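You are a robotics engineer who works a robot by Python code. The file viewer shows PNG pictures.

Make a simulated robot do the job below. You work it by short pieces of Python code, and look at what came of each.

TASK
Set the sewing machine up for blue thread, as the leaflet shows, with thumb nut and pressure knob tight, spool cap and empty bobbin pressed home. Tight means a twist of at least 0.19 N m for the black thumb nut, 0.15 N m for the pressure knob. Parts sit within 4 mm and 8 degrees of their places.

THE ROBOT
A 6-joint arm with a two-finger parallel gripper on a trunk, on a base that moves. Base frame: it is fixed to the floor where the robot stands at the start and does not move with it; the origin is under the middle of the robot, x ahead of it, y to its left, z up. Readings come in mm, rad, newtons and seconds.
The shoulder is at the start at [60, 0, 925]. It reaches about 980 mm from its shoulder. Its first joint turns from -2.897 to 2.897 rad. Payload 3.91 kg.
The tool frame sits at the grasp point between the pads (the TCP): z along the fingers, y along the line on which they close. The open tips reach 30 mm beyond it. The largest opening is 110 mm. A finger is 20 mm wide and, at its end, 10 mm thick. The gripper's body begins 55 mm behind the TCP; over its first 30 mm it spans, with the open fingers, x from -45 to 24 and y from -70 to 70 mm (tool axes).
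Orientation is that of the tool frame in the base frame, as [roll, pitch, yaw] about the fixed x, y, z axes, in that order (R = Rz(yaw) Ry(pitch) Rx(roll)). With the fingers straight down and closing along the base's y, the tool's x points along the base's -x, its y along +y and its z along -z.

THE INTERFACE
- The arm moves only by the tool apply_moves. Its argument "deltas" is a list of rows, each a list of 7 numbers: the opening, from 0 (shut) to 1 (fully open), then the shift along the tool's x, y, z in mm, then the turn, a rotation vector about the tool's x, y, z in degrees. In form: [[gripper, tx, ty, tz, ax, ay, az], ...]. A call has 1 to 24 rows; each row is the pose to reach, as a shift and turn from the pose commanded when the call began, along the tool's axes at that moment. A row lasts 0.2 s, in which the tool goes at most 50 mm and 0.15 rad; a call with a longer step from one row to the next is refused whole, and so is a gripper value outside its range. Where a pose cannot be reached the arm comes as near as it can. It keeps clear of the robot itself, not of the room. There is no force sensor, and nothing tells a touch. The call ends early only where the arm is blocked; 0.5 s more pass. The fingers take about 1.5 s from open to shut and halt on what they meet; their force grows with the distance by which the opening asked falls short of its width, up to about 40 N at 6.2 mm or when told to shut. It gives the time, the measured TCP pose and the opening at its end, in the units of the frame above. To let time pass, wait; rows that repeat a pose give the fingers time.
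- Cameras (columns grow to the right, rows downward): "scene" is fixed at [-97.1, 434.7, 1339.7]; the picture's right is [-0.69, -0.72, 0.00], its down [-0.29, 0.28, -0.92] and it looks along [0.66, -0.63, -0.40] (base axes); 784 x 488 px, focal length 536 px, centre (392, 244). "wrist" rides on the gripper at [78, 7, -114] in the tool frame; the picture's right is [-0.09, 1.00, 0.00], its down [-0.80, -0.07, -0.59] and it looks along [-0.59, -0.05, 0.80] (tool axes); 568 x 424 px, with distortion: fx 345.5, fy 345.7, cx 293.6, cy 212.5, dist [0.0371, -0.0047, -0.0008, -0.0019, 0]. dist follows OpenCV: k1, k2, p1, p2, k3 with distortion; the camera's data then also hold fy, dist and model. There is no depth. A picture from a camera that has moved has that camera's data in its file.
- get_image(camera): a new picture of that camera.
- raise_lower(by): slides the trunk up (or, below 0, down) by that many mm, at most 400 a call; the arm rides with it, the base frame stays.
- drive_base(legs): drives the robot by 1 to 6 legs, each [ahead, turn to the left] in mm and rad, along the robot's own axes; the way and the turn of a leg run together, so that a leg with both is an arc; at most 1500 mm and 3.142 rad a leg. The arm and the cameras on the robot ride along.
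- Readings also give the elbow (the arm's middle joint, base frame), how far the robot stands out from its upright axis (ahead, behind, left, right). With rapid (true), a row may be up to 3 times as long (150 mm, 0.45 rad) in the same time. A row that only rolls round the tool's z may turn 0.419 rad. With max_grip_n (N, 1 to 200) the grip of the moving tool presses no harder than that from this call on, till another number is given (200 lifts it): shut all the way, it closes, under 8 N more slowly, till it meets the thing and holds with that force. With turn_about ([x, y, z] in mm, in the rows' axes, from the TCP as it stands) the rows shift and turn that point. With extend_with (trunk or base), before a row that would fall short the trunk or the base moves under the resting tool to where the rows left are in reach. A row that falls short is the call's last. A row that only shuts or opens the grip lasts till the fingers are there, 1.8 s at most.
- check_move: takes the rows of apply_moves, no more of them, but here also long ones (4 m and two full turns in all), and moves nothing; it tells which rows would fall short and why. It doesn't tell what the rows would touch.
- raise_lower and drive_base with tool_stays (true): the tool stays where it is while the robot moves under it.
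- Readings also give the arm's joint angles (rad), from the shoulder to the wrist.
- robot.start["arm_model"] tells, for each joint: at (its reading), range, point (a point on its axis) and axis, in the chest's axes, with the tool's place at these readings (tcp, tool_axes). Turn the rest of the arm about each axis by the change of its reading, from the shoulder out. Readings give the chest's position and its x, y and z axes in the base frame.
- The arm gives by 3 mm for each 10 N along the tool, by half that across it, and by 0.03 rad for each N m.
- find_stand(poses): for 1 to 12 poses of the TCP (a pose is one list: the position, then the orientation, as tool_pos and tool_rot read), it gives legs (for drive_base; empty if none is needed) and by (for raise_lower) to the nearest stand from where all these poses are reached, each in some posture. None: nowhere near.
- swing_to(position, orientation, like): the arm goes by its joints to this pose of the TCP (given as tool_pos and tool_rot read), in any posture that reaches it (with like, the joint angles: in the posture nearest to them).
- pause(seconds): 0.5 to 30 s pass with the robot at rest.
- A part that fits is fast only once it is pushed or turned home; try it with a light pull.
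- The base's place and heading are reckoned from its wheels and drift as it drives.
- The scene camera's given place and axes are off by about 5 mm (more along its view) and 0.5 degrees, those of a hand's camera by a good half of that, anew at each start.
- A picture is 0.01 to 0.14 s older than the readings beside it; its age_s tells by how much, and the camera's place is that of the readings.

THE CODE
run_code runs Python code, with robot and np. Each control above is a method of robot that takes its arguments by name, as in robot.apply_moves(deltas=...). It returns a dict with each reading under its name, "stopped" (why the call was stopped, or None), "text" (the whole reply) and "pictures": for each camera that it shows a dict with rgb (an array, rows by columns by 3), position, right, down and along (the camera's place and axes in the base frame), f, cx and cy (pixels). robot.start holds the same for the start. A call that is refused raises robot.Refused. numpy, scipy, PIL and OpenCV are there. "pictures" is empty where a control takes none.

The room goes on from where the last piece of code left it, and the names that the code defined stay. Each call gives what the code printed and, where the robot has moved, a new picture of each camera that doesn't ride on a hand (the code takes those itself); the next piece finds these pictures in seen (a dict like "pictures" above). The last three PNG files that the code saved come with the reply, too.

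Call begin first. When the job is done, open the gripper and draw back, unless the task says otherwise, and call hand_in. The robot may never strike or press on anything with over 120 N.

Request:
begin()

```text
The code runs in /workdir/runs/start0.
t: 0.0
tool_pos: [242.0, -354.3, 1188.9]
tool_rot: [-3.142, 0.002, 3.141]
width: 110.0
joint angles: [1.096, -0.012, 0.0, 1.497, 0.0, 1.656, -1.096]
elbow: [75.2, -31.3, 1325.8]
trunk travel left (down, up): [-350.0, 260.0]
robot x, y, heading: [-0.1, -3.5, -0.002]
stands out: [294.0, 260.0, 263.0, 425.0]
chest position: [0.7, 0.4, 924.2]
chest axes: [[1.0, 0.0001, 0.0], [-0.0001, 1.0, 0.0], [0.0, 0.0, 1.0]]
at 0 s; pictures: scene
```

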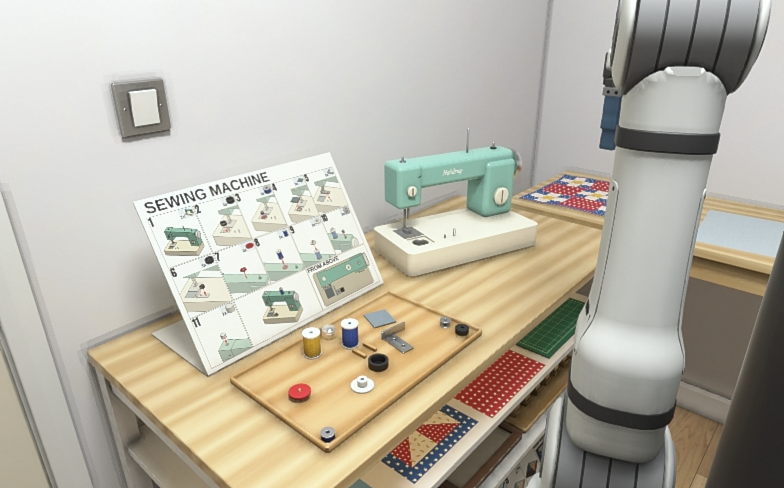

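```python
import json, os
from PIL import Image
s=robot.start
for k,v in s.items():
    if k!='pictures': print(k, v)
for c,p in s['pictures'].items():
    print(c,{k:(v if k!='rgb' else v.shape) for k,v in p.items()})
im=Image.fromarray(s['pictures']['scene']['rgb'])
im.crop((120,130,420,390)).resize((1200,1040),Image.LANCZOS).save('a.png')
im.crop((220,270,500,460)).resize((1400,950),Image.LANCZOS).save('b.png')
r=robot.get_image(camera='wrist')
print(r.keys())
p=r['pictures']['wrist']
print({k:(v if k!='rgb' else v.shape) for k,v in p.items()})
Image.fromarray(p['rgb']).save('c.png')
print(os.listdir('.'))
```

```text
stopped None
text t: 0.0
tool_pos: [242.0, -354.3, 1188.9]
tool_rot: [-3.142, 0.002, 3.141]
width: 110.0
joint angles: [1.096, -0.012, 0.0, 1.497, 0.0, 1.656, -1.096]
elbow: [75.2, -31.3, 1325.8]
trunk travel left (down, up): [-350.0, 260.0]
robot x, y, heading: [-0.1, -3.5, -0.002]
stands out: [294.0, 260.0, 263.0, 425.0]
chest position: [0.7, 0.4, 924.2]
chest axes: [[1.0, 0.0001, 0.0], [-0.0001, 1.0, 0.0], [0.0, 0.0, 1.0]]
t 0.0
tool_pos [242.0, -354.3, 1188.9]
tool_rot [-3.142, 0.002, 3.141]
width 110.0
joint angles [1.096, -0.012, 0.0, 1.497, 0.0, 1.656, -1.096]
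elbow [75.2, -31.3, 1325.8]
trunk travel left (down, up) [-350.0, 260.0]
robot x, y, heading [-0.1, -3.5, -0.002]
stands out [294.0, 260.0, 263.0, 425.0]
chest position [0.7, 0.4, 924.2]
chest axes [[1.0, 0.0001, 0.0], [-0.0001, 1.0, 0.0], [0.0, 0.0, 1.0]]
arm_model {'at': [1.09694, -0.01152, 0.0, 1.49749, 0.0, 1.65562, -1.09676], 'range': [[-2.86234, 2.86234], [-1.46608, 2.05949], [0.0, 0.0], [0.03491, 2.56563], [-2.86234, 2.86234], [-2.00713, 2.00713], [-3.00197, 3.00197]], 'point': [[60.0, 0.0, -159.8], [60.0, 0.0, 0.2], [59.4, 1.2, 120.1], [75.1, -29.5, 400.6], [127.5, -131.6, 448.3], [241.9, -354.7, 469.6], [241.9, -354.7, 399.6]], 'axis': [[0.0, 0.0, -1.0], [0.8898, 0.4564, 0.0], [0.0, 0.0, 0.0], [0.8898, 0.4564, 0.0], [0.4547, -0.8866, 0.0848], [0.8898, 0.4564, -0.0001], [0.0, -0.0001, -1.0]], 'slides': [False, False, False, False, False, False, False], 'tcp': [241.9, -354.7, 264.6], 'tool_axes': [[-1.0, 0.0001, 0.0], [0.0001, 1.0, -0.0001], [0.0, -0.0001, -1.0]]}
scene {'position': array([ -97.1,  434.7, 1339.7]), 'right': array([-0.6919, -0.722 ,  0.    ]), 'down': array([-0.2899,  0.2778, -0.9158]), 'along': array([ 0.6612, -0.6337, -0.4015]), 'f': 536.0, 'cx': 392.0, 'cy': 244.0, 'age_s': 0.087, 'rgb': (488, 784, 3)}
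wrist {'position': array([ 165. , -347.1, 1303.1]), 'right': array([ 0.0877,  0.9961, -0.001 ]), 'down': array([ 0.8009, -0.0699,  0.5948]), 'along': array([ 0.5923, -0.0528, -0.8039]), 'f': 345.5, 'cx': 293.6, 'cy': 212.5, 'fy': 345.7, 'dist': array([ 0.0371, -0.0047, -0.0008, -0.0019,  0.    ]), 'model': 'radial', 'age_s': 0.042, 'rgb': (424, 568, 3)}
dict_keys(['stopped', 'text', 'taken', 'pictures'])
{'position': array([ 165. , -347.1, 1303.1]), 'right': array([ 0.0877,  0.9961, -0.001 ]), 'down': array([ 0.8009, -0.0699,  0.5948]), 'along': array([ 0.5923, -0.0528, -0.8039]), 'f': 345.5, 'cx': 293.6, 'cy': 212.5, 'fy': 345.7, 'dist': array([ 0.0371, -0.0047, -0.0008, -0.0019,  0.    ]), 'model': 'radial', 'age_s': 0.042, 'rgb': (424, 568, 3)}
['now.json', '.link', '.new', 'a.png', '.mark', 'c.png', '.shown', 'printed.txt', 'pics', 'b.png']
at 0 s; pictures: a.png, b.png, c.png
```

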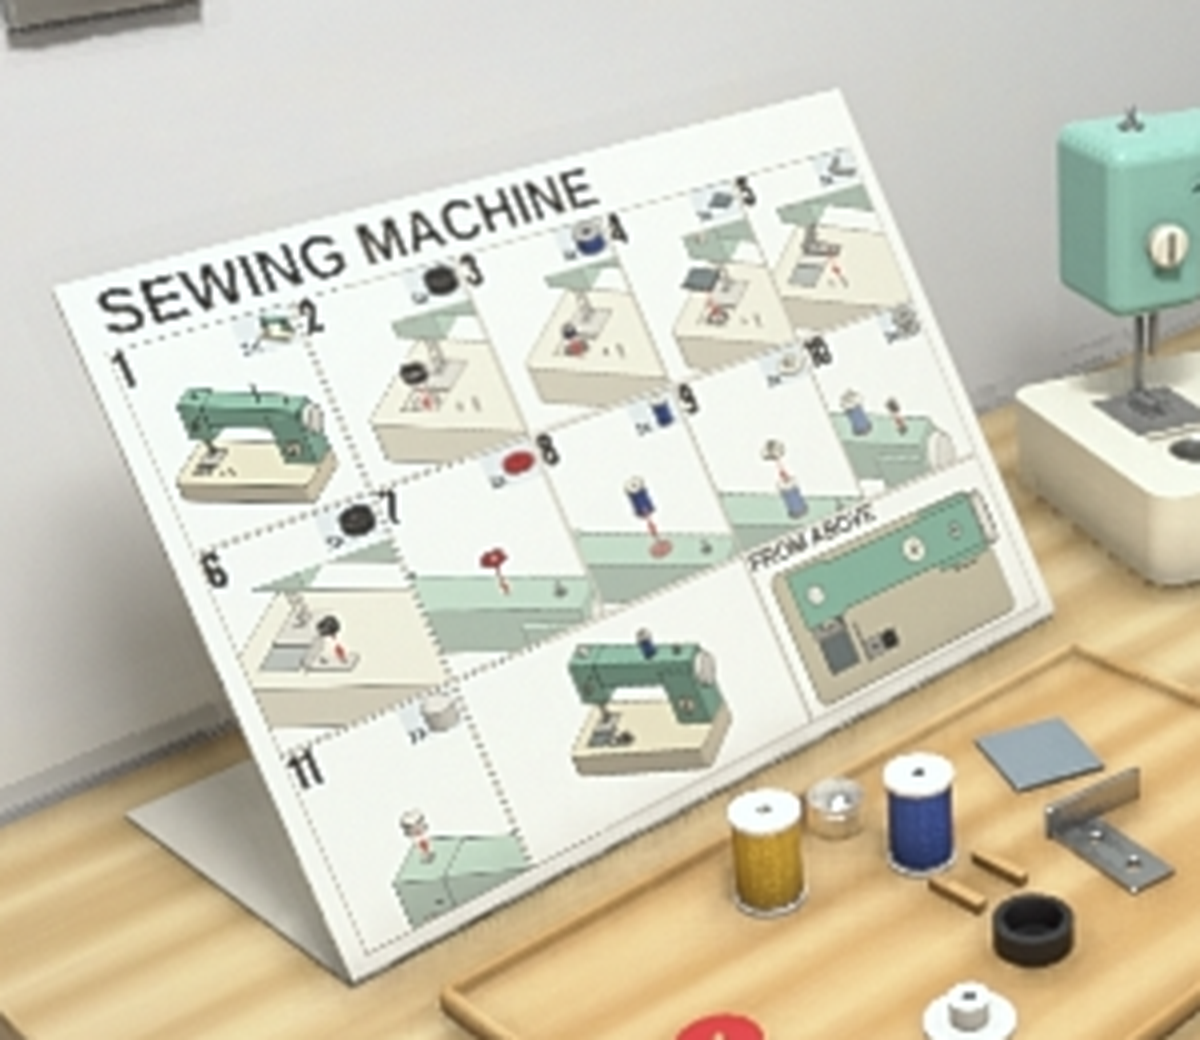

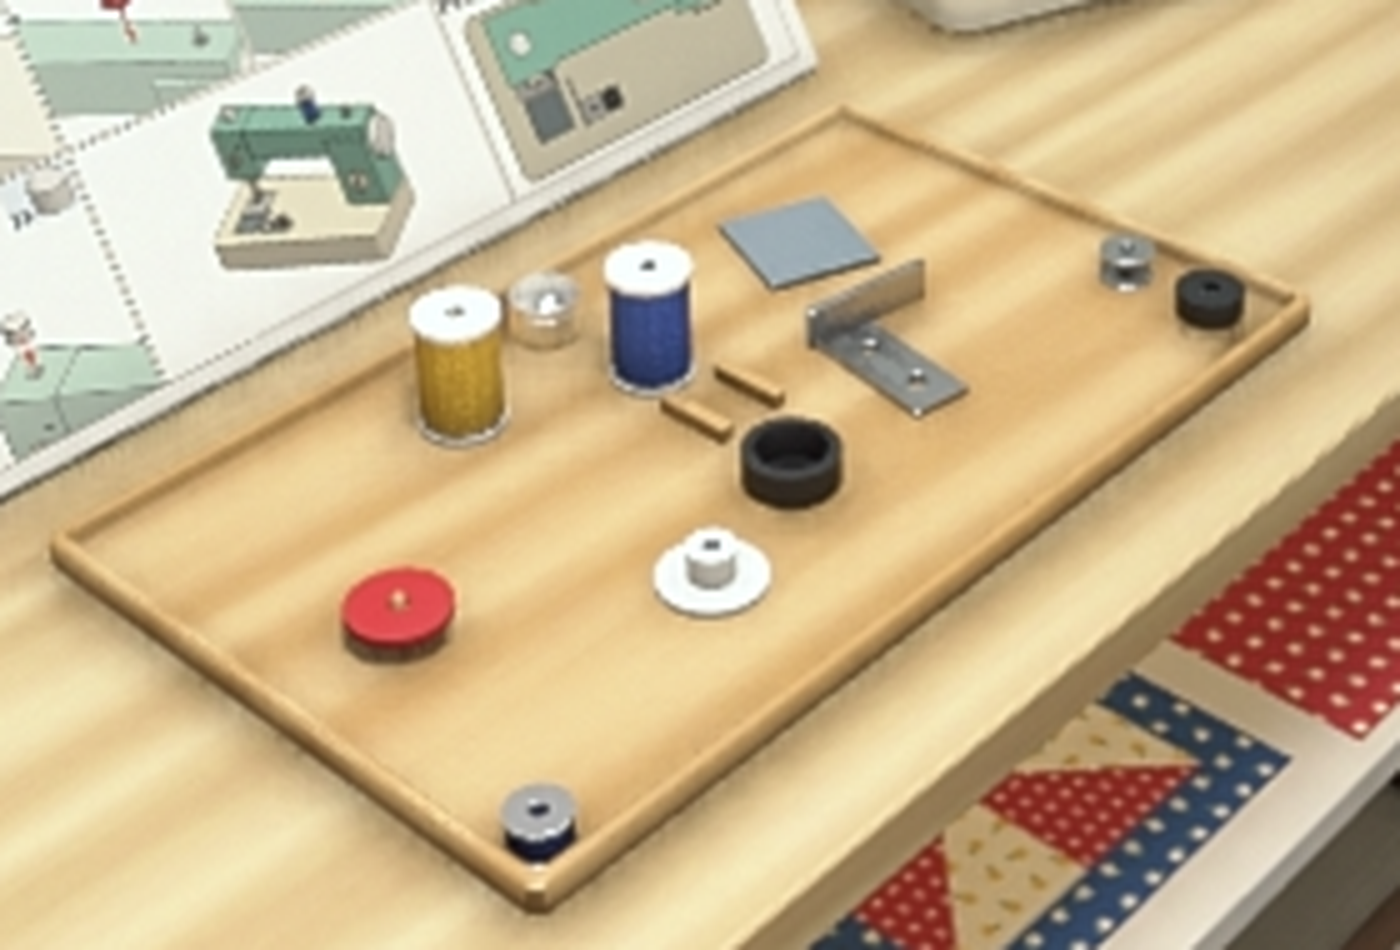

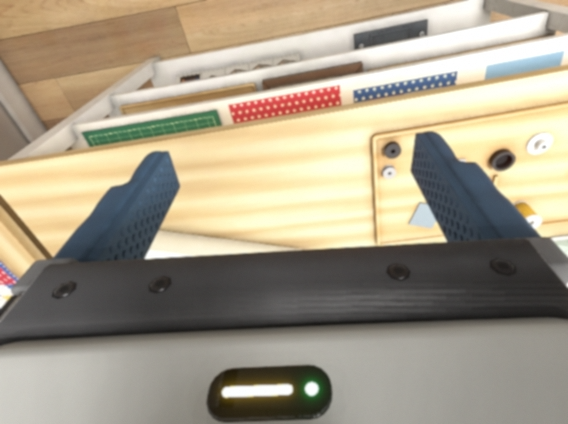

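```python
import cv2, time
from scipy.spatial.transform import Rotation as Rot
from PIL import ImageDraw
np.set_printoptions(precision=2,suppress=True,linewidth=150)
def ray(p,u,v):
    if 'dist' in p:
        K=np.array([[p['f'],0,p['cx']],[0,p['fy'],p['cy']],[0,0,1]])
        x,y=cv2.undistortPoints(np.array([[[u,v]]],float),K,np.array(p['dist']))[0,0]
    else:
        x,y=(u-p['cx'])/p['f'],(v-p['cy'])/p['f']
    d=p['right']*x+p['down']*y+p['along']
    return np.array(p['position'],float),d/np.linalg.norm(d)
def proj(p,X):
    X=np.atleast_2d(np.array(X,float))-p['position']
    c=np.stack([X@p['right'],X@p['down'],X@p['along']],1)
    if 'dist' in p:
        K=np.array([[p['f'],0,p['cx']],[0,p['fy'],p['cy']],[0,0,1]])
        uv=cv2.projectPoints(c,np.zeros(3),np.zeros(3),K,np.array(p['dist']))[0][:,0]
    else:
        uv=c[:,:2]/c[:,2:]*p['f']+[p['cx'],p['cy']]
    return uv
def tri(obs):
    A=np.zeros((3,3));b=np.zeros(3)
    for p,u,v in obs:
        o,d=ray(p,u,v);M=np.eye(3)-np.outer(d,d);A+=M;b+=M@o
    X=np.linalg.solve(A,b)
    return X,[float(np.round(np.linalg.norm(proj(p,X)[0]-[u,v]),1)) for p,u,v in obs]
def onz(p,u,v,z):
    o,d=ray(p,u,v);return o+d*(z-o[2])/d[2]
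S0=s['pictures']['scene'];W0=p
for n,a,b in [('nut',(462,327),(391,149)),('bob',(445,319),(388,173)),('case',(378,359),(502,159)),('cap',(362,379),(540,144))]:
    print(n,tri([(S0,*a),(W0,*b)]))
```

```text
nut (array([ 410.11, -221.41,  820.28]), [1.9, 2.2])
bob (array([ 451.94, -222.63,  818.63]), [2.3, 2.7])
case (array([444.34, -49.86, 818.83]), [1.8, 1.9])
cap (array([425.53,   0.76, 816.34]), [1.7, 1.8])
at 0 s; pictures: none, as the robot has not moved
```

```python
for n,u,v in [('leafBL',208,375),('leafBR',384,284),('leaf back',152,334),('trayA',231,380),('trayB',389,292),('trayC',481,333),('trayD',327,450),('mach front corner',411,277),('mach R',537,245),('mach L',375,252),('table corner',88,350),('table edge',590,272),('table edge2',340,483)]:
    print(n,onz(S0,u,v,800))
im.crop((360,110,560,290)).resize((1200,1080),Image.LANCZOS).save('a.png')
```

```text
leafBL [617.41 160.28 800.  ]
leafBR [ 649.42 -257.03  800.  ]
leaf back [799.36 178.33 800.  ]
trayA [580.2  139.81 800.  ]
trayB [ 616.28 -240.36  800.  ]
trayC [ 388.6  -255.04  800.  ]
trayD [356.8  119.98 800.  ]
mach front corner [ 632.3  -322.24  800.  ]
mach R [ 536.67 -674.26  800.  ]
mach L [ 785.33 -353.92  800.  ]
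table corner [825.81 277.9  800.  ]
table edge [ 371.89 -629.35  800.  ]
table edge2 [302.12 141.62 800.  ]
at 0 s; pictures: a.png
```

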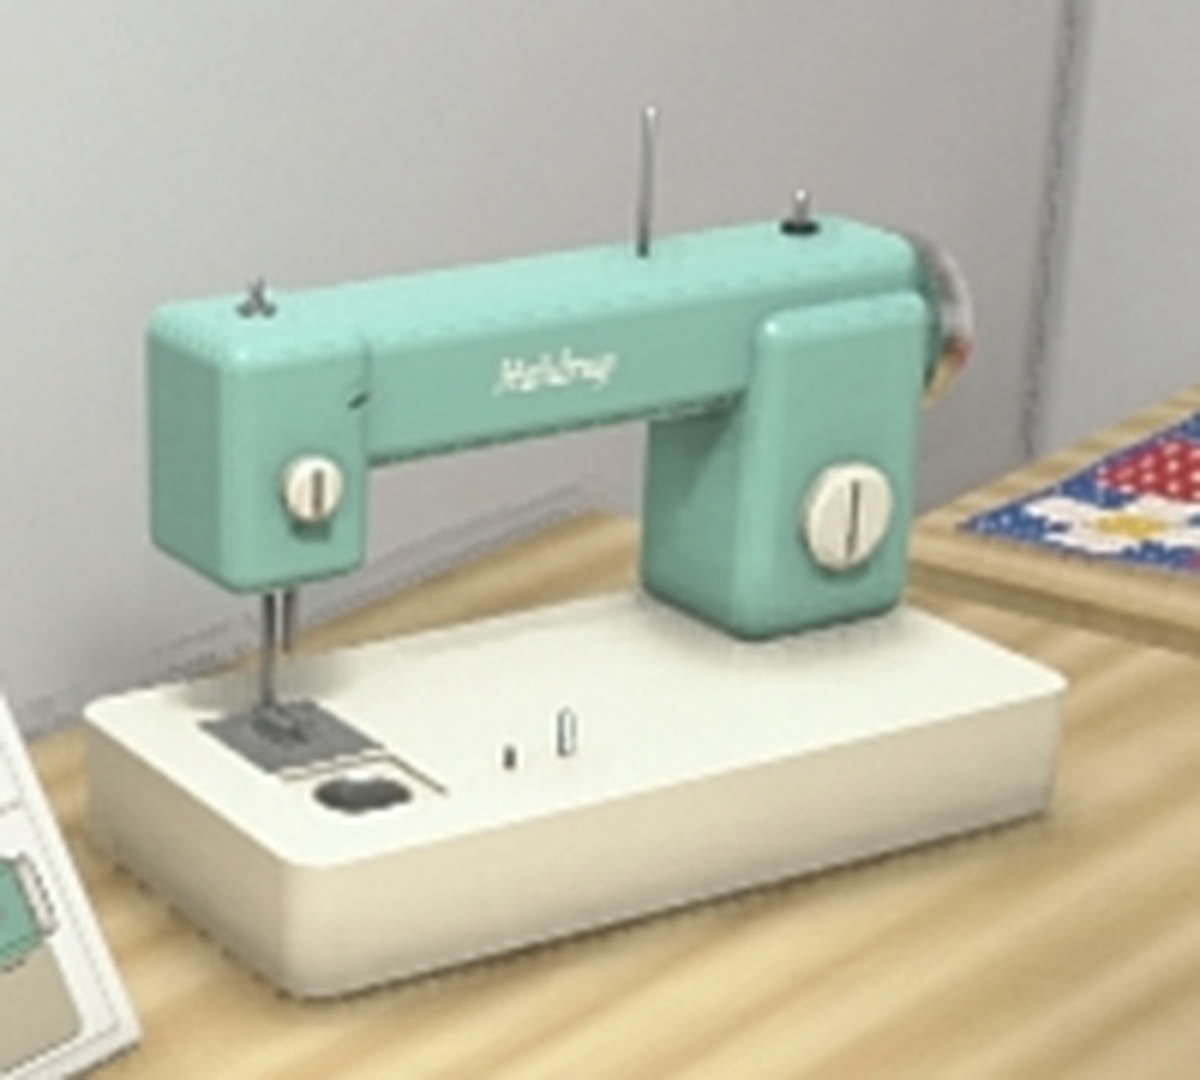

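```python
BL=onz(S0,208,375,800);BR=onz(S0,384,284,800)
e=(BR-BL)/np.linalg.norm(BR-BL)
def onplane(p,u,v,P,n):
    o,d=ray(p,u,v);return o+d*((P-o)@n)/(d@n)
TL=onplane(S0,134,200,BL,e);TR=onplane(S0,331,153,BR,e)
print(TL,TR,np.linalg.norm(TL-BL),np.linalg.norm(BR-BL))
up=(TL-BL+TR-BR);up/=np.linalg.norm(up);nrm=np.cross(e,up);print(e,up,nrm)
ST={'pos':np.array(s['tool_pos']),'R':Rot.from_euler('xyz',s['tool_rot']).as_matrix(),'g':1.0,'last':s}
def meas():
    r=ST['last'];return np.array(r['tool_pos']),Rot.from_euler('xyz',r['tool_rot']).as_matrix()
def eul(R): return [float(a) for a in Rot.from_matrix(R).as_euler('xyz')]
def Rdown(yaw=0,tilt=0,side=0):
    # yaw 0: tool x = -X ; tilt>0: fingers point forward (away from camera side); deg
    R0=np.diag([-1.,1,-1])
    return Rot.from_euler('z',yaw,degrees=True).as_matrix()@Rot.from_euler('y',-tilt,degrees=True).as_matrix()@Rot.from_euler('x',side,degrees=True).as_matrix()@R0
def rows_to(wps,step=40,astep=7.5,g=None):
    P0,R0=ST['pos'],ST['R'];rows=[];P,R=P0,R0
    g=ST['g'] if g is None else g
    poses=[]
    for P1,R1 in wps:
        P1=np.array(P1,float)
        rv=Rot.from_matrix(R.T@R1).as_rotvec()
        n=int(max(1,np.ceil(np.linalg.norm(P1-P)/step-1e-9),np.ceil(np.degrees(np.linalg.norm(rv))/astep-1e-9)))
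        for i in range(1,n+1):
            poses.append((P+(P1-P)*i/n,R@Rot.from_rotvec(rv*i/n).as_matrix()))
        P,R=P1,R1
    return poses
def mkrows(poses,g):
    P0,R0=ST['pos'],ST['R']
    return [[float(g)]+[float(a) for a in R0.T@(P-P0)]+[float(a) for a in Rot.from_matrix(R0.T@R).as_rotvec(degrees=True)] for P,R in poses]
def rep(r,pre=''):
    P,R=meas()
    print(pre,'t',r['t'],'pos',P,'dP',P-ST['pos'],'dR',np.degrees(Rot.from_matrix(R@ST['R'].T).as_rotvec()),'w',r['width'],'stop',r['stopped'])
def run(poses,g=None,quiet=False,**kw):
    g=ST['g'] if g is None else g
    i=0
    while i<len(poses):
        ch=poses[i:i+24]
        # keep each chunk's turn below 170 deg
        tot=0;Rp=ST['R']
        for k,(P,R) in enumerate(ch):
            tot+=np.linalg.norm(Rot.from_matrix(Rp.T@R).as_rotvec());Rp=R
            if tot>np.radians(175): ch=ch[:k];break
        r=robot.apply_moves(deltas=mkrows(ch,g),**kw)
        ST['last']=r;ST['pos'],ST['R']=ch[-1];ST['g']=g
        i+=len(ch)
        if r['stopped'] or 'short' in r['text']:
            print('!!',r['text']);rep(r);ST['pos'],ST['R']=meas();return r
    if not quiet: rep(r)
    return r
def go(P=None,R=None,step=40,astep=7.5,g=None,**kw):
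    P=ST['pos'] if P is None else np.array(P,float);R=ST['R'] if R is None else R
    return run(rows_to([(P,R)],step,astep),g,**kw)
def rel(d,**kw): return go(ST['pos']+np.array(d,float),**kw)
def grip(w,**kw):
    return run([(ST['pos'],ST['R'])],g=w/110.,**kw)
def chk(P,R):
    r=robot.check_move(deltas=mkrows([(np.array(P,float),R)],ST['g']));print(r['text'])
PICS={}
def snap(name=None,cam='wrist',sc=2,flip=True,save=True):
    p=robot.get_image(camera=cam)['pictures'][cam]
    p['tcp']=meas()
    if name:
        PICS[name]=p
        if save:
            a=p['rgb'][:300] if cam=='wrist' else p['rgb']
            im=Image.fromarray(a)
            im=im.resize((im.width*sc,im.height*sc),Image.LANCZOS)
            if flip: im=im.rotate(180)
            im.save(name+'.png')
    return p
CAM=np.array([78,7,-114.])
def viewpose(target,dist,R,ang=22):
    a=np.radians(ang);d=R@np.array([-np.sin(a),-0.03,np.cos(a)])
    return np.array(target)-d*dist-R@CAM
C=(BL+BR+TL+TR)/4
Rv=Rdown(4.4,42)
Pv=viewpose(C,380,Rv);print(Pv)
chk(Pv,Rv)
```

```text
[ 768.81  171.9  1062.14] [ 799.51 -245.51 1060.18] 302.94470006333535 418.5356811435459
[ 0.08 -1.    0.  ] [0.5  0.04 0.87] [-0.86 -0.07  0.5 ]
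[ 501.76  -54.11 1064.64]
every row is in reach
at 0 s; pictures: scene
```

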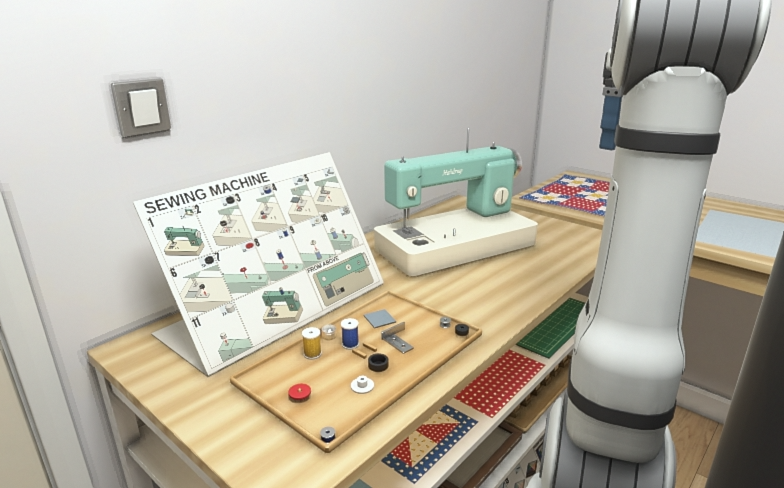

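```python
go([400,-200,1170],Rdown(0,15))
r=go(Pv,Rv);print(r['text'])
snap('L0');
```

```text
t 1.7 pos [ 401.8 -199.7 1171.3] dP [1.8 0.3 1.3] dR [ 0.09  0.16 -0.13] w 110.0 stop None
 t 3.4 pos [ 501.9  -53.7 1064.9] dP [0.14 0.41 0.26] dR [-0.05  0.29 -0.09] w 110.0 stop None
t: 3.4
tool_pos: [501.9, -53.7, 1064.9]
tool_rot: [-3.141, 0.728, -3.066]
width: 110.0
joint angles: [0.208, -0.206, 0.0, 2.168, 0.396, 0.504, -0.565]
elbow: [16.1, 7.2, 1322.1]
joints allow a turn about the tool's z of: [3.491, -2.443]
trunk travel left (down, up): [-350.0, 260.0]
robot x, y, heading: [-0.1, -3.5, -0.002]
stands out: [533.0, 260.0, 263.0, 263.0]
chest position: [0.6, 0.4, 924.3]
chest axes: [[1.0, 0.0001, 0.0001], [-0.0001, 1.0, 0.0], [-0.0001, 0.0, 1.0]]
at 3 s; pictures: scene, L0.png
```

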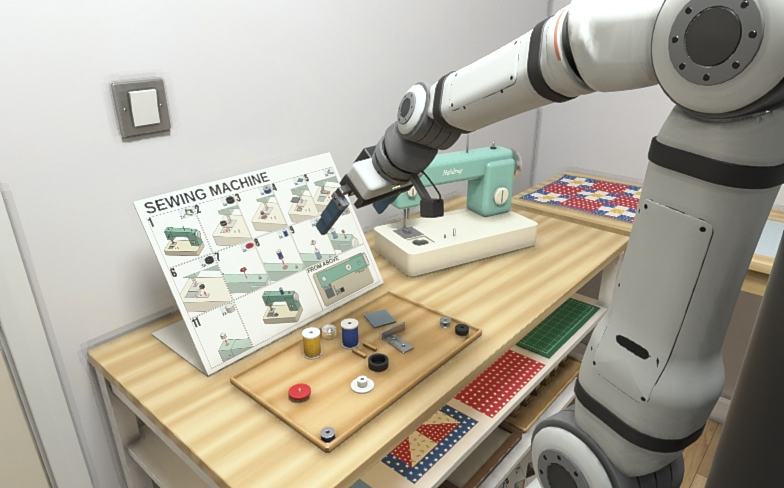

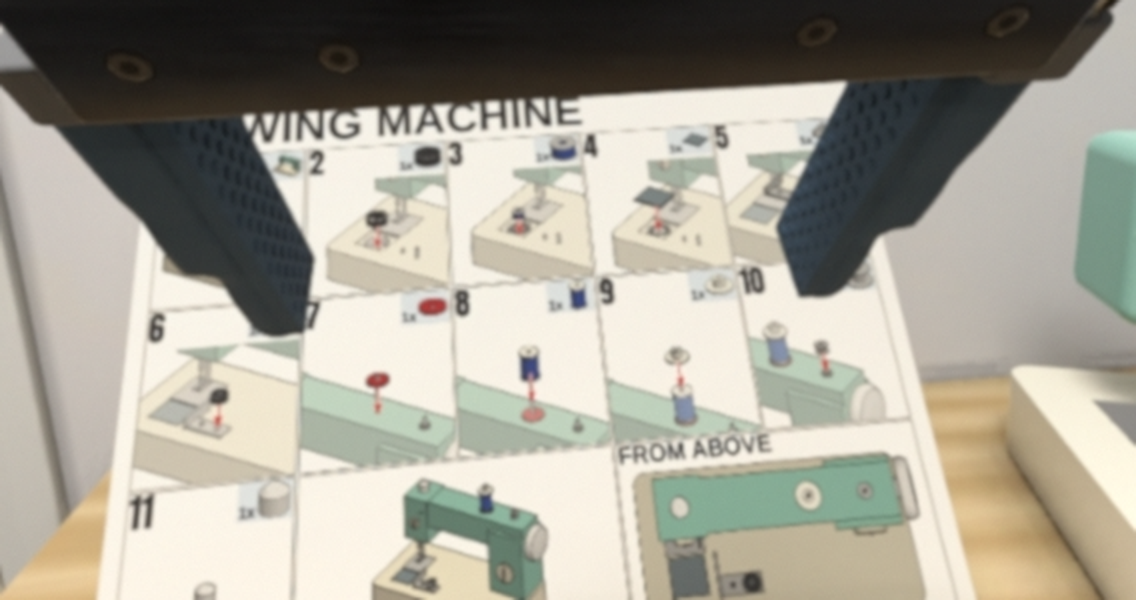

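```python
def leaf(u,v): return BL+e*u+up*v
def rectify(p,O,ex,ey,w,h,sc=5):
    # O: top-left corner; ex right; ey down
    uu,vv=np.meshgrid(np.arange(int(w*sc))/sc,np.arange(int(h*sc))/sc)
    X=O+uu[...,None]*ex+vv[...,None]*ey
    Xc=X-p['position']
    x=(Xc@p['right'])/(Xc@p['along']);y=(Xc@p['down'])/(Xc@p['along'])
    if 'dist' in p:
        k1,k2,p1,p2,k3=p['dist'];r2=x*x+y*y;f=1+k1*r2+k2*r2*r2
        x,y=x*f+2*p1*x*y+p2*(r2+2*x*x),y*f+p1*(r2+2*y*y)+2*p2*x*y
    mx=(x*p['f']+p['cx']).astype('f4');my=(y*p.get('fy',p['f'])+p['cy']).astype('f4')
    return cv2.remap(p['rgb'],mx,my,cv2.INTER_CUBIC)
def sharp(a,s=3,k=1.0):
    return cv2.addWeighted(a,1+k,cv2.GaussianBlur(a,(0,0),s),-k,0)
for i,u in enumerate([130,250,340]):
    go(viewpose(leaf(u,215),215,Rv,ang=20),Rv)
    p=snap('LT%d'%i,save=False)
    Image.fromarray(sharp(rectify(p,leaf(u-100,275),e,-up,200,130,6),4)).save('LT%d.png'%i)
```

```text
t 4.8 pos [ 679.3   32.  1053.6] dP [-0.07 -2.09 -0.88] dR [0.08 0.41 0.03] w 110.0 stop None
 t 5.9 pos [ 688.3  -84.4 1053.6] dP [-0.25  1.16 -0.88] dR [0.1  0.12 0.09] w 110.0 stop None
 t 6.9 pos [ 696.6 -174.6 1054.7] dP [1.17 0.7  0.22] dR [0.01 0.23 0.01] w 110.0 stop None
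at 7 s; pictures: scene, LT0.png, LT1.png, LT2.png
```

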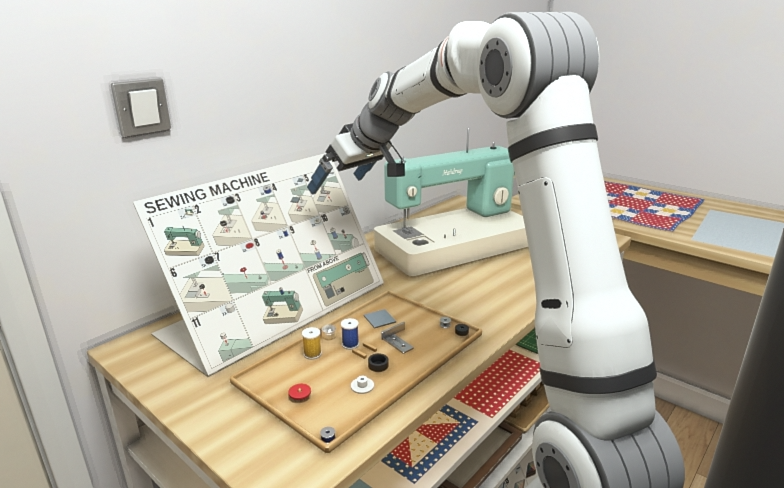

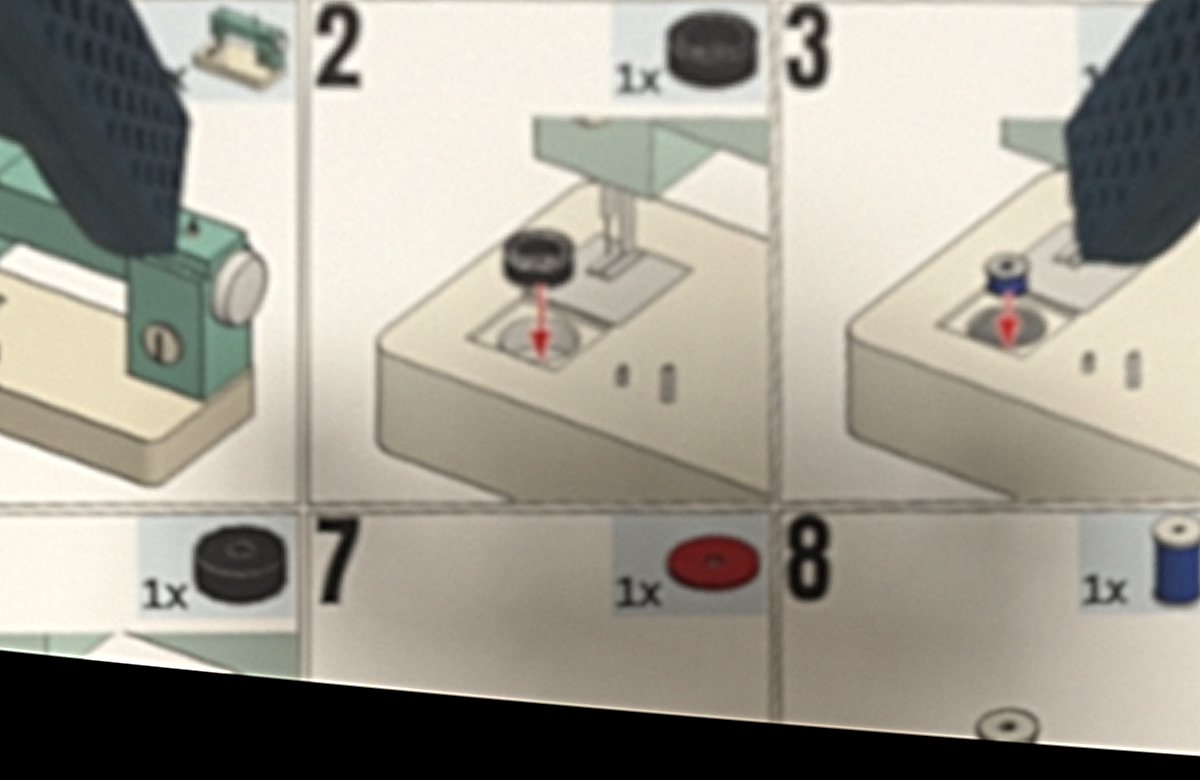

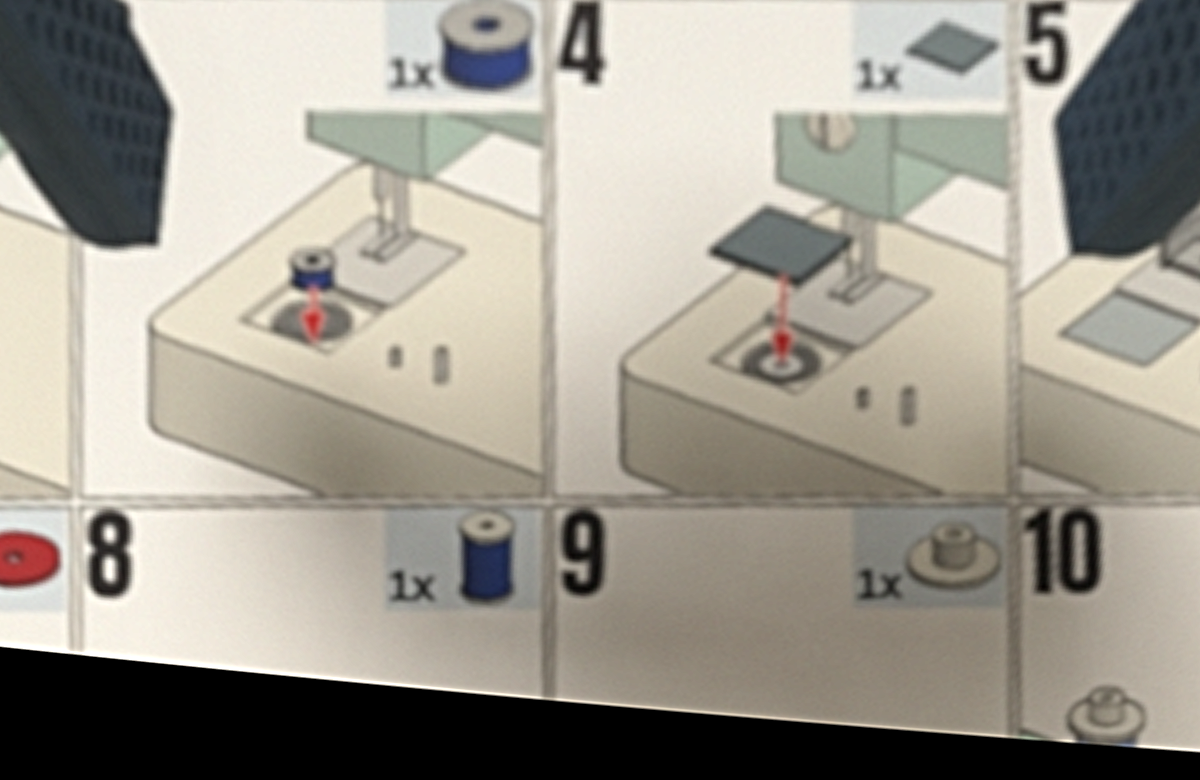

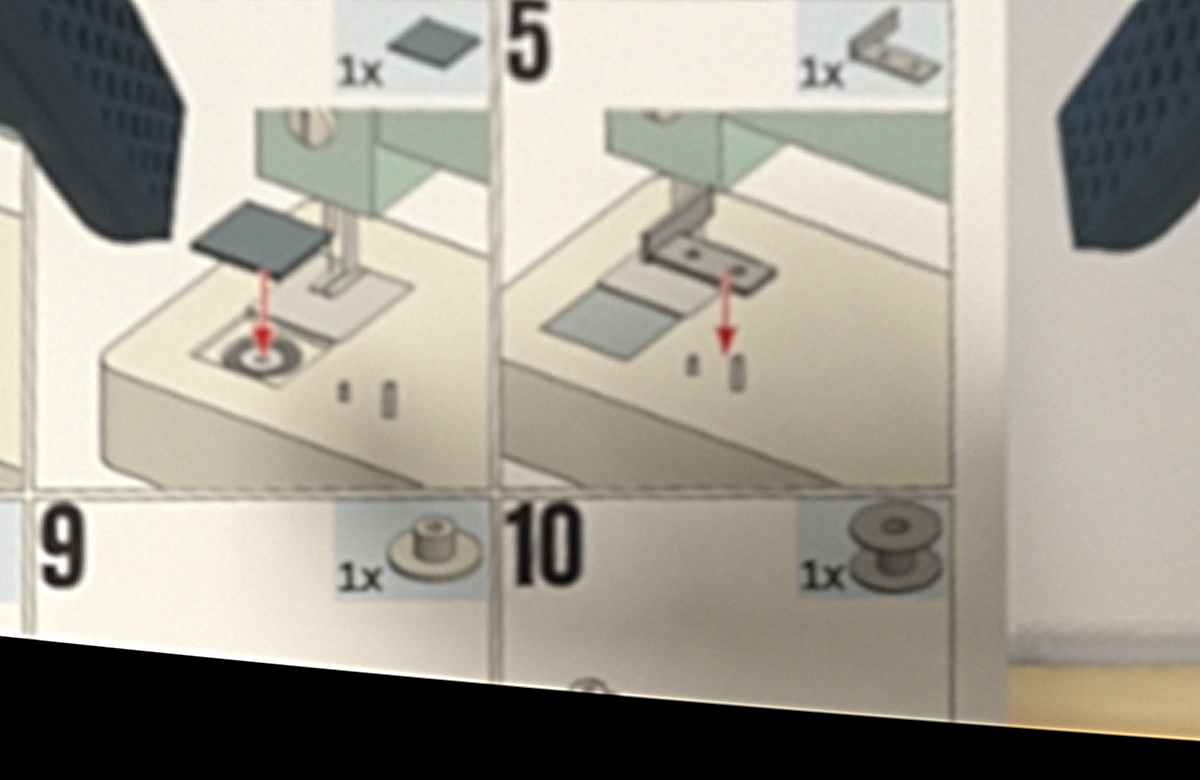

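```python
for i,(u,v) in enumerate([(335,60),(335,135),(70,135)]):
    go(viewpose(leaf(u,v),215,Rv,ang=20),Rv)
    p=snap('LM%d'%i,save=False)
    Image.fromarray(sharp(rectify(p,leaf(u-100,v+60),e,-up,200,130,6),4)).save('LM%d.png'%i)
```

```text
t 8.2 pos [ 614.9 -177.1  921.1] dP [-2.72 -0.85  0.76] dR [0.14 0.24 0.07] w 110.0 stop None
 t 9.0 pos [ 654.5 -174.9  984.8] dP [-0.59 -1.52 -0.44] dR [-0.    0.35  0.01] w 110.0 stop None
 t 11.0 pos [633.   92.  983.1] dP [-1.82  1.15 -2.14] dR [-0.03  0.11  0.02] w 110.0 stop None
at 11 s; pictures: scene, LM0.png, LM1.png, LM2.png
```

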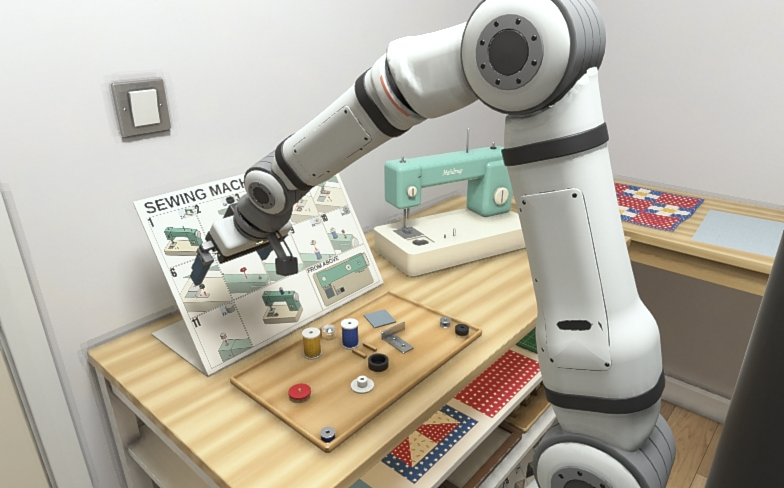

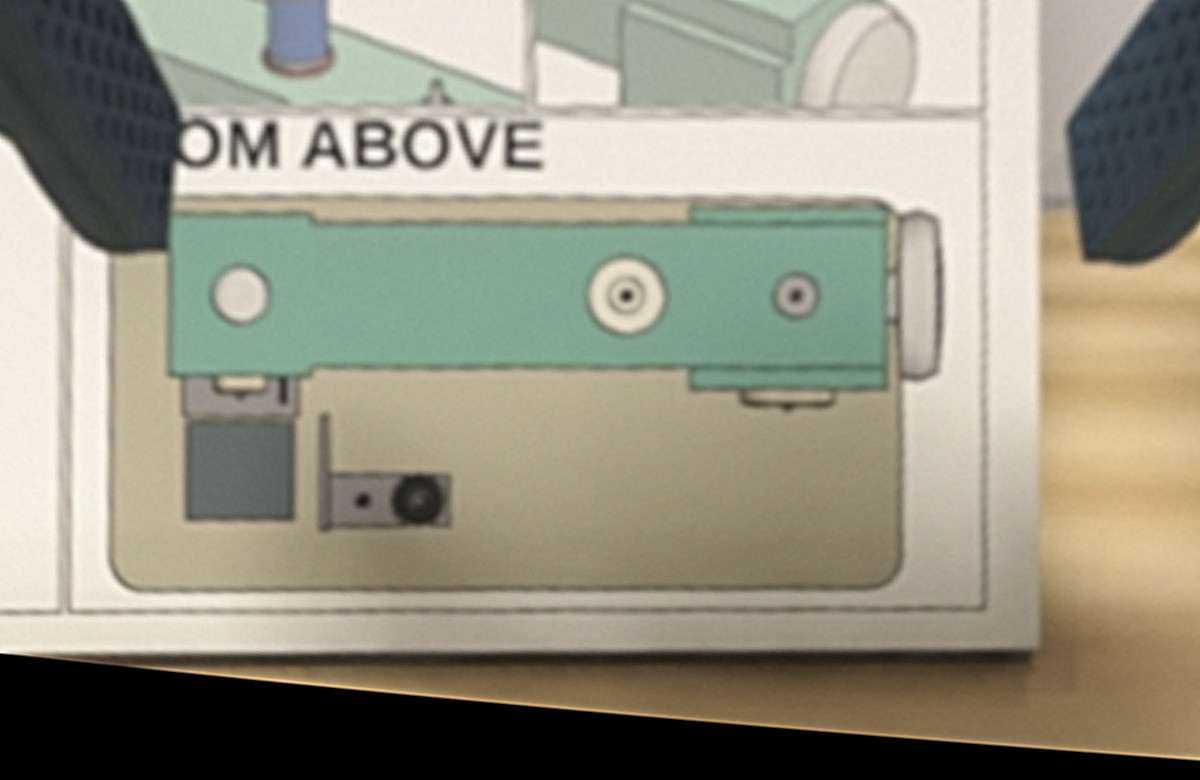

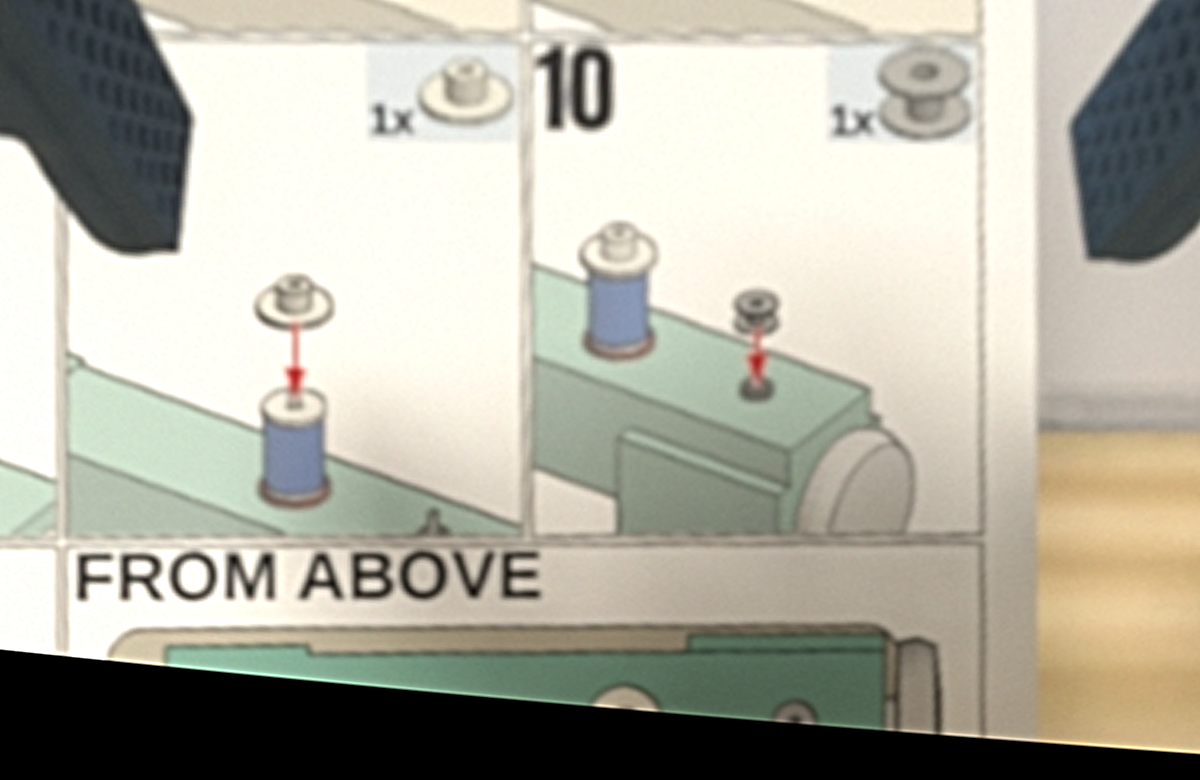

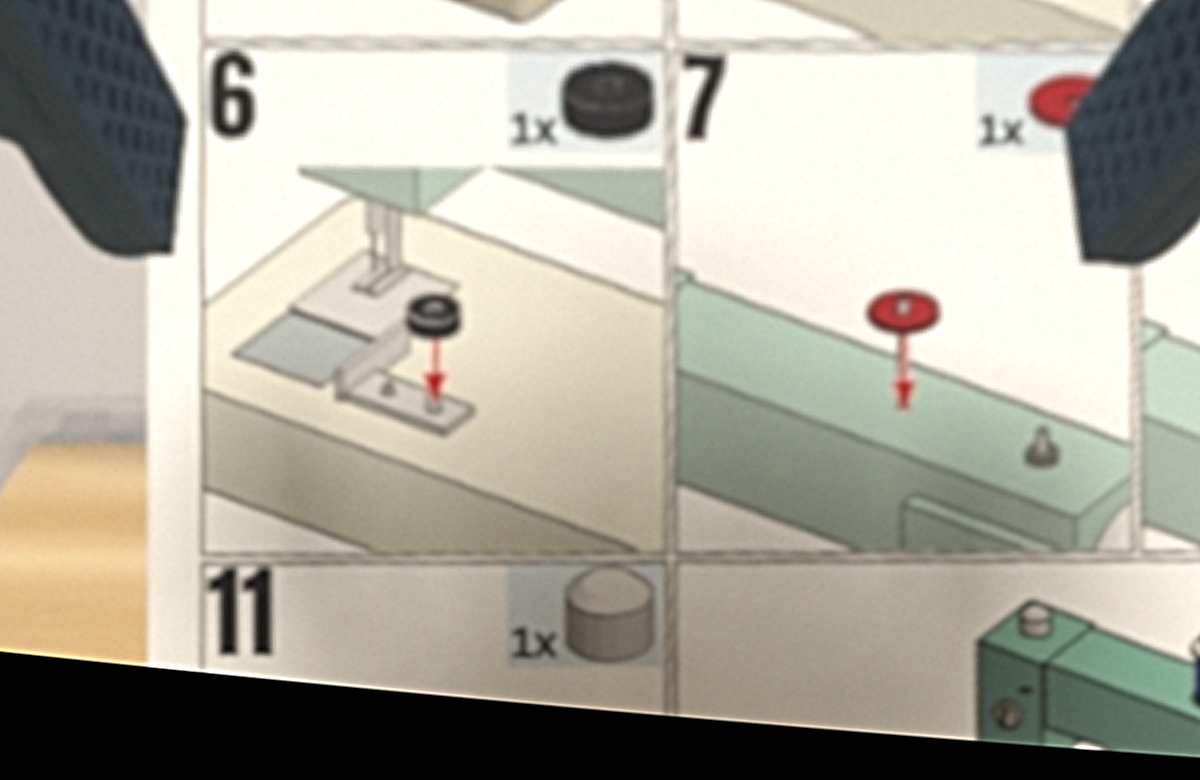

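```python
for i,(u,v) in enumerate([(70,62),(180,62),(190,135)]):
    go(viewpose(leaf(u,v),215,Rv,ang=20),Rv)
    p=snap('LB%d'%i,save=False)
    Image.fromarray(sharp(rectify(p,leaf(u-100,v+60),e,-up,200,130,6),4)).save('LB%d.png'%i)
```

```text
t 11.8 pos [597.6  86.7 920.6] dP [-0.75 -1.35 -1.47] dR [0.18 0.25 0.11] w 110.0 stop None
 t 13.5 pos [607.3 -22.3 920.5] dP [ 0.53 -0.67 -1.57] dR [-0.04  0.34  0.03] w 110.0 stop None
 t 14.4 pos [643.3 -32.  982.2] dP [-0.7  -3.2  -3.04] dR [0.03 0.46 0.05] w 110.0 stop None
at 14 s; pictures: scene, LB0.png, LB1.png, LB2.png
```

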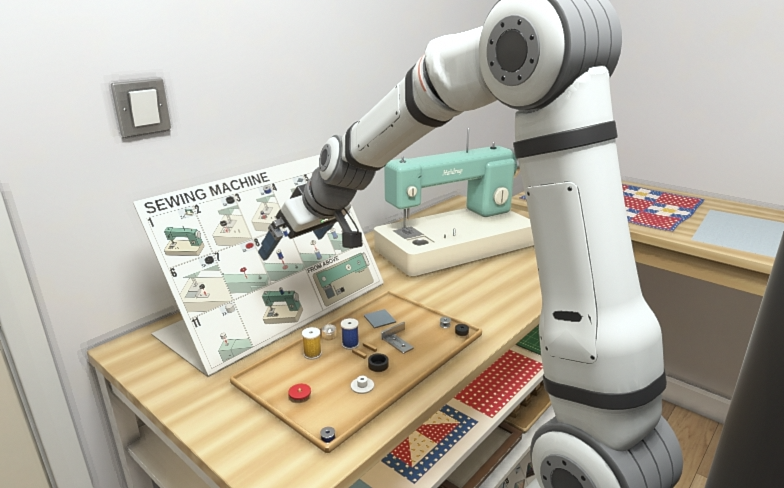

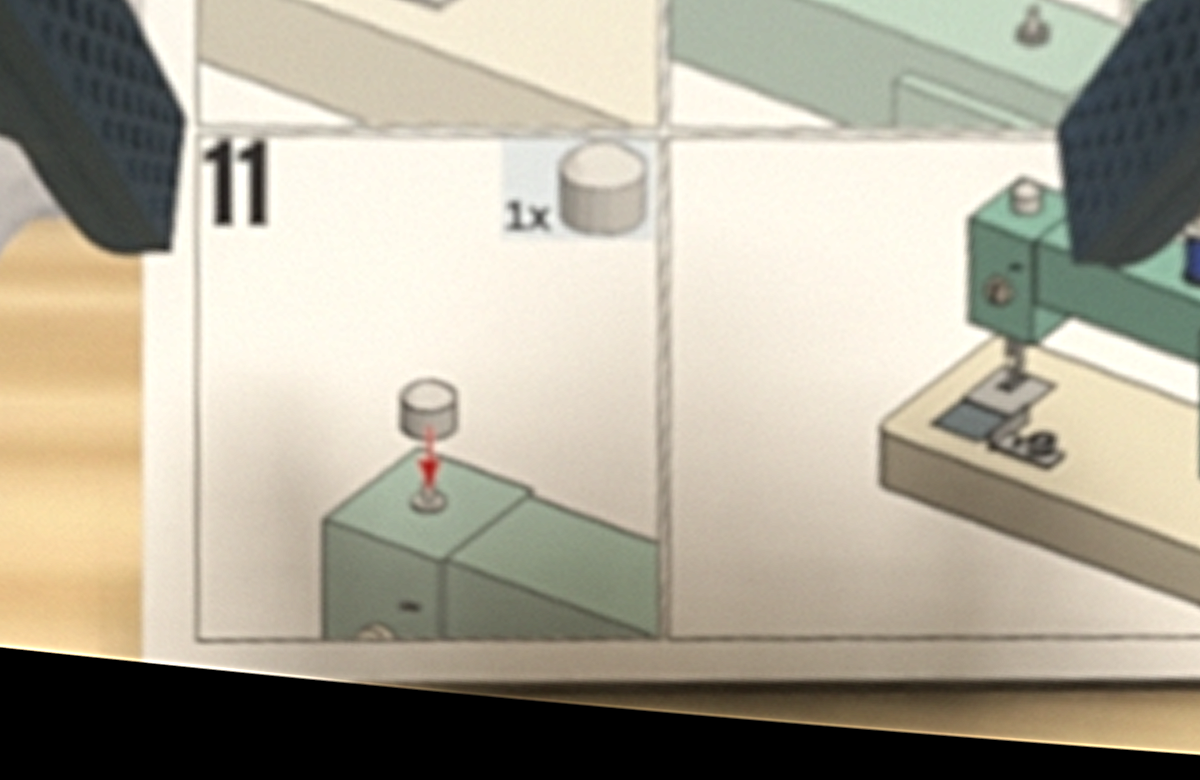

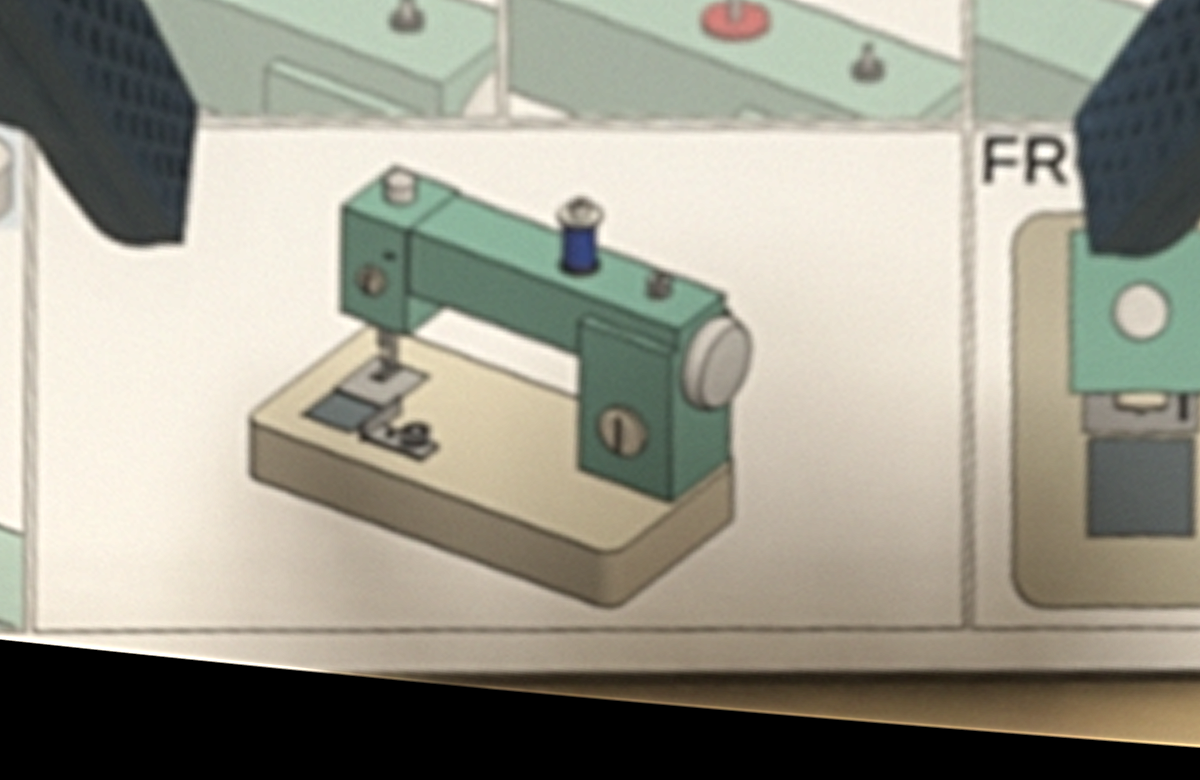

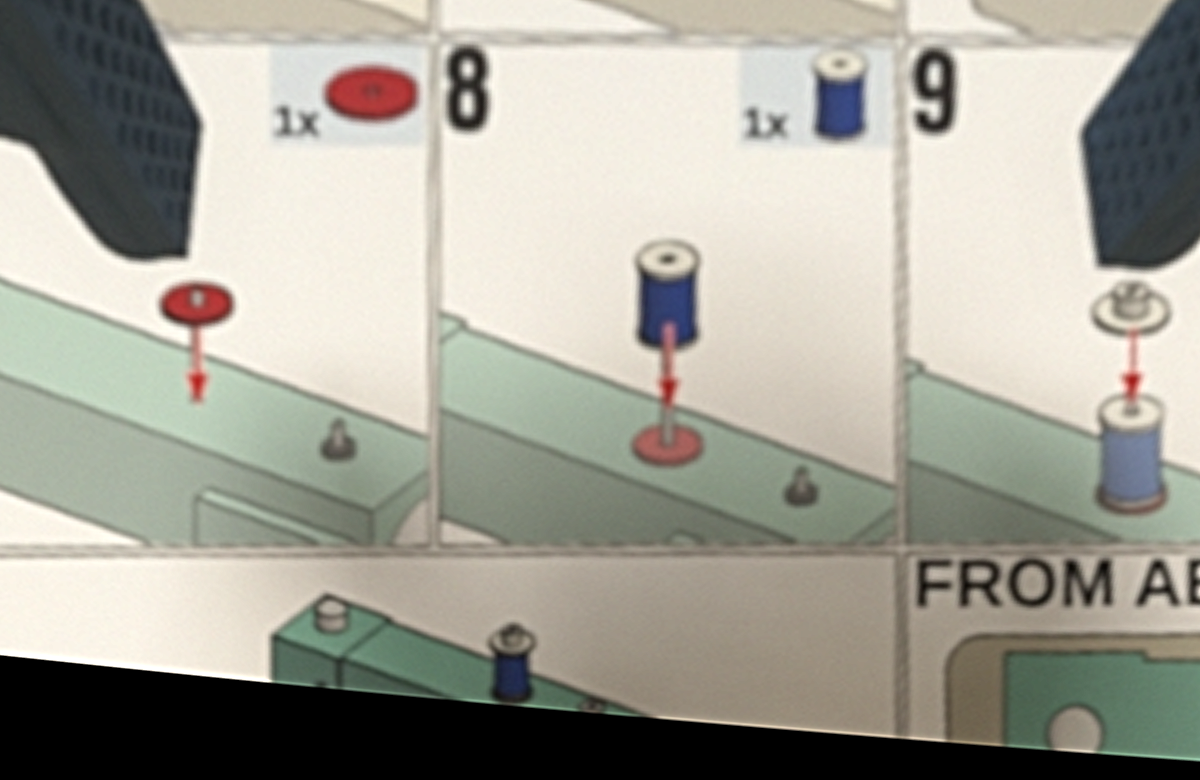

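```python
go([560,-40,1030],Rdown(4.4,20))
def top(p,cx,cy,z,w,h,sc=4):
    # plan view: up = +X, right = -Y
    return rectify(p,np.array([cx+h/2,cy+w/2,z]),np.array([0,-1.,0]),np.array([-1.,0,0]),w,h,sc)
for i,(x,y) in enumerate([(480,50),(480,-60),(480,-170)]):
    R=Rdown(4.4,0)
    go(viewpose([x,y,805],330,R,ang=22),R)
    p=snap('T%d'%i)
```

```text
t 15.5 pos [ 558.6  -43.8 1027.1] dP [-1.4 -3.8 -2.9] dR [-0.15  0.11  0.05] w 110.0 stop None
 t 17.0 pos [433.   46.5 997.1] dP [-1.29 -2.89  0.13] dR [-0.05  0.17 -0.18] w 110.0 stop None
 t 18.0 pos [435.4 -61.1 998.6] dP [ 1.11 -0.49  1.63] dR [ 0.07  0.24 -0.13] w 110.0 stop None
 t 19.1 pos [ 434.1 -171.5  998.4] dP [-0.19 -0.89  1.43] dR [ 0.07  0.24 -0.13] w 110.0 stop None
at 19 s; pictures: scene, T0.png, T1.png, T2.png
```

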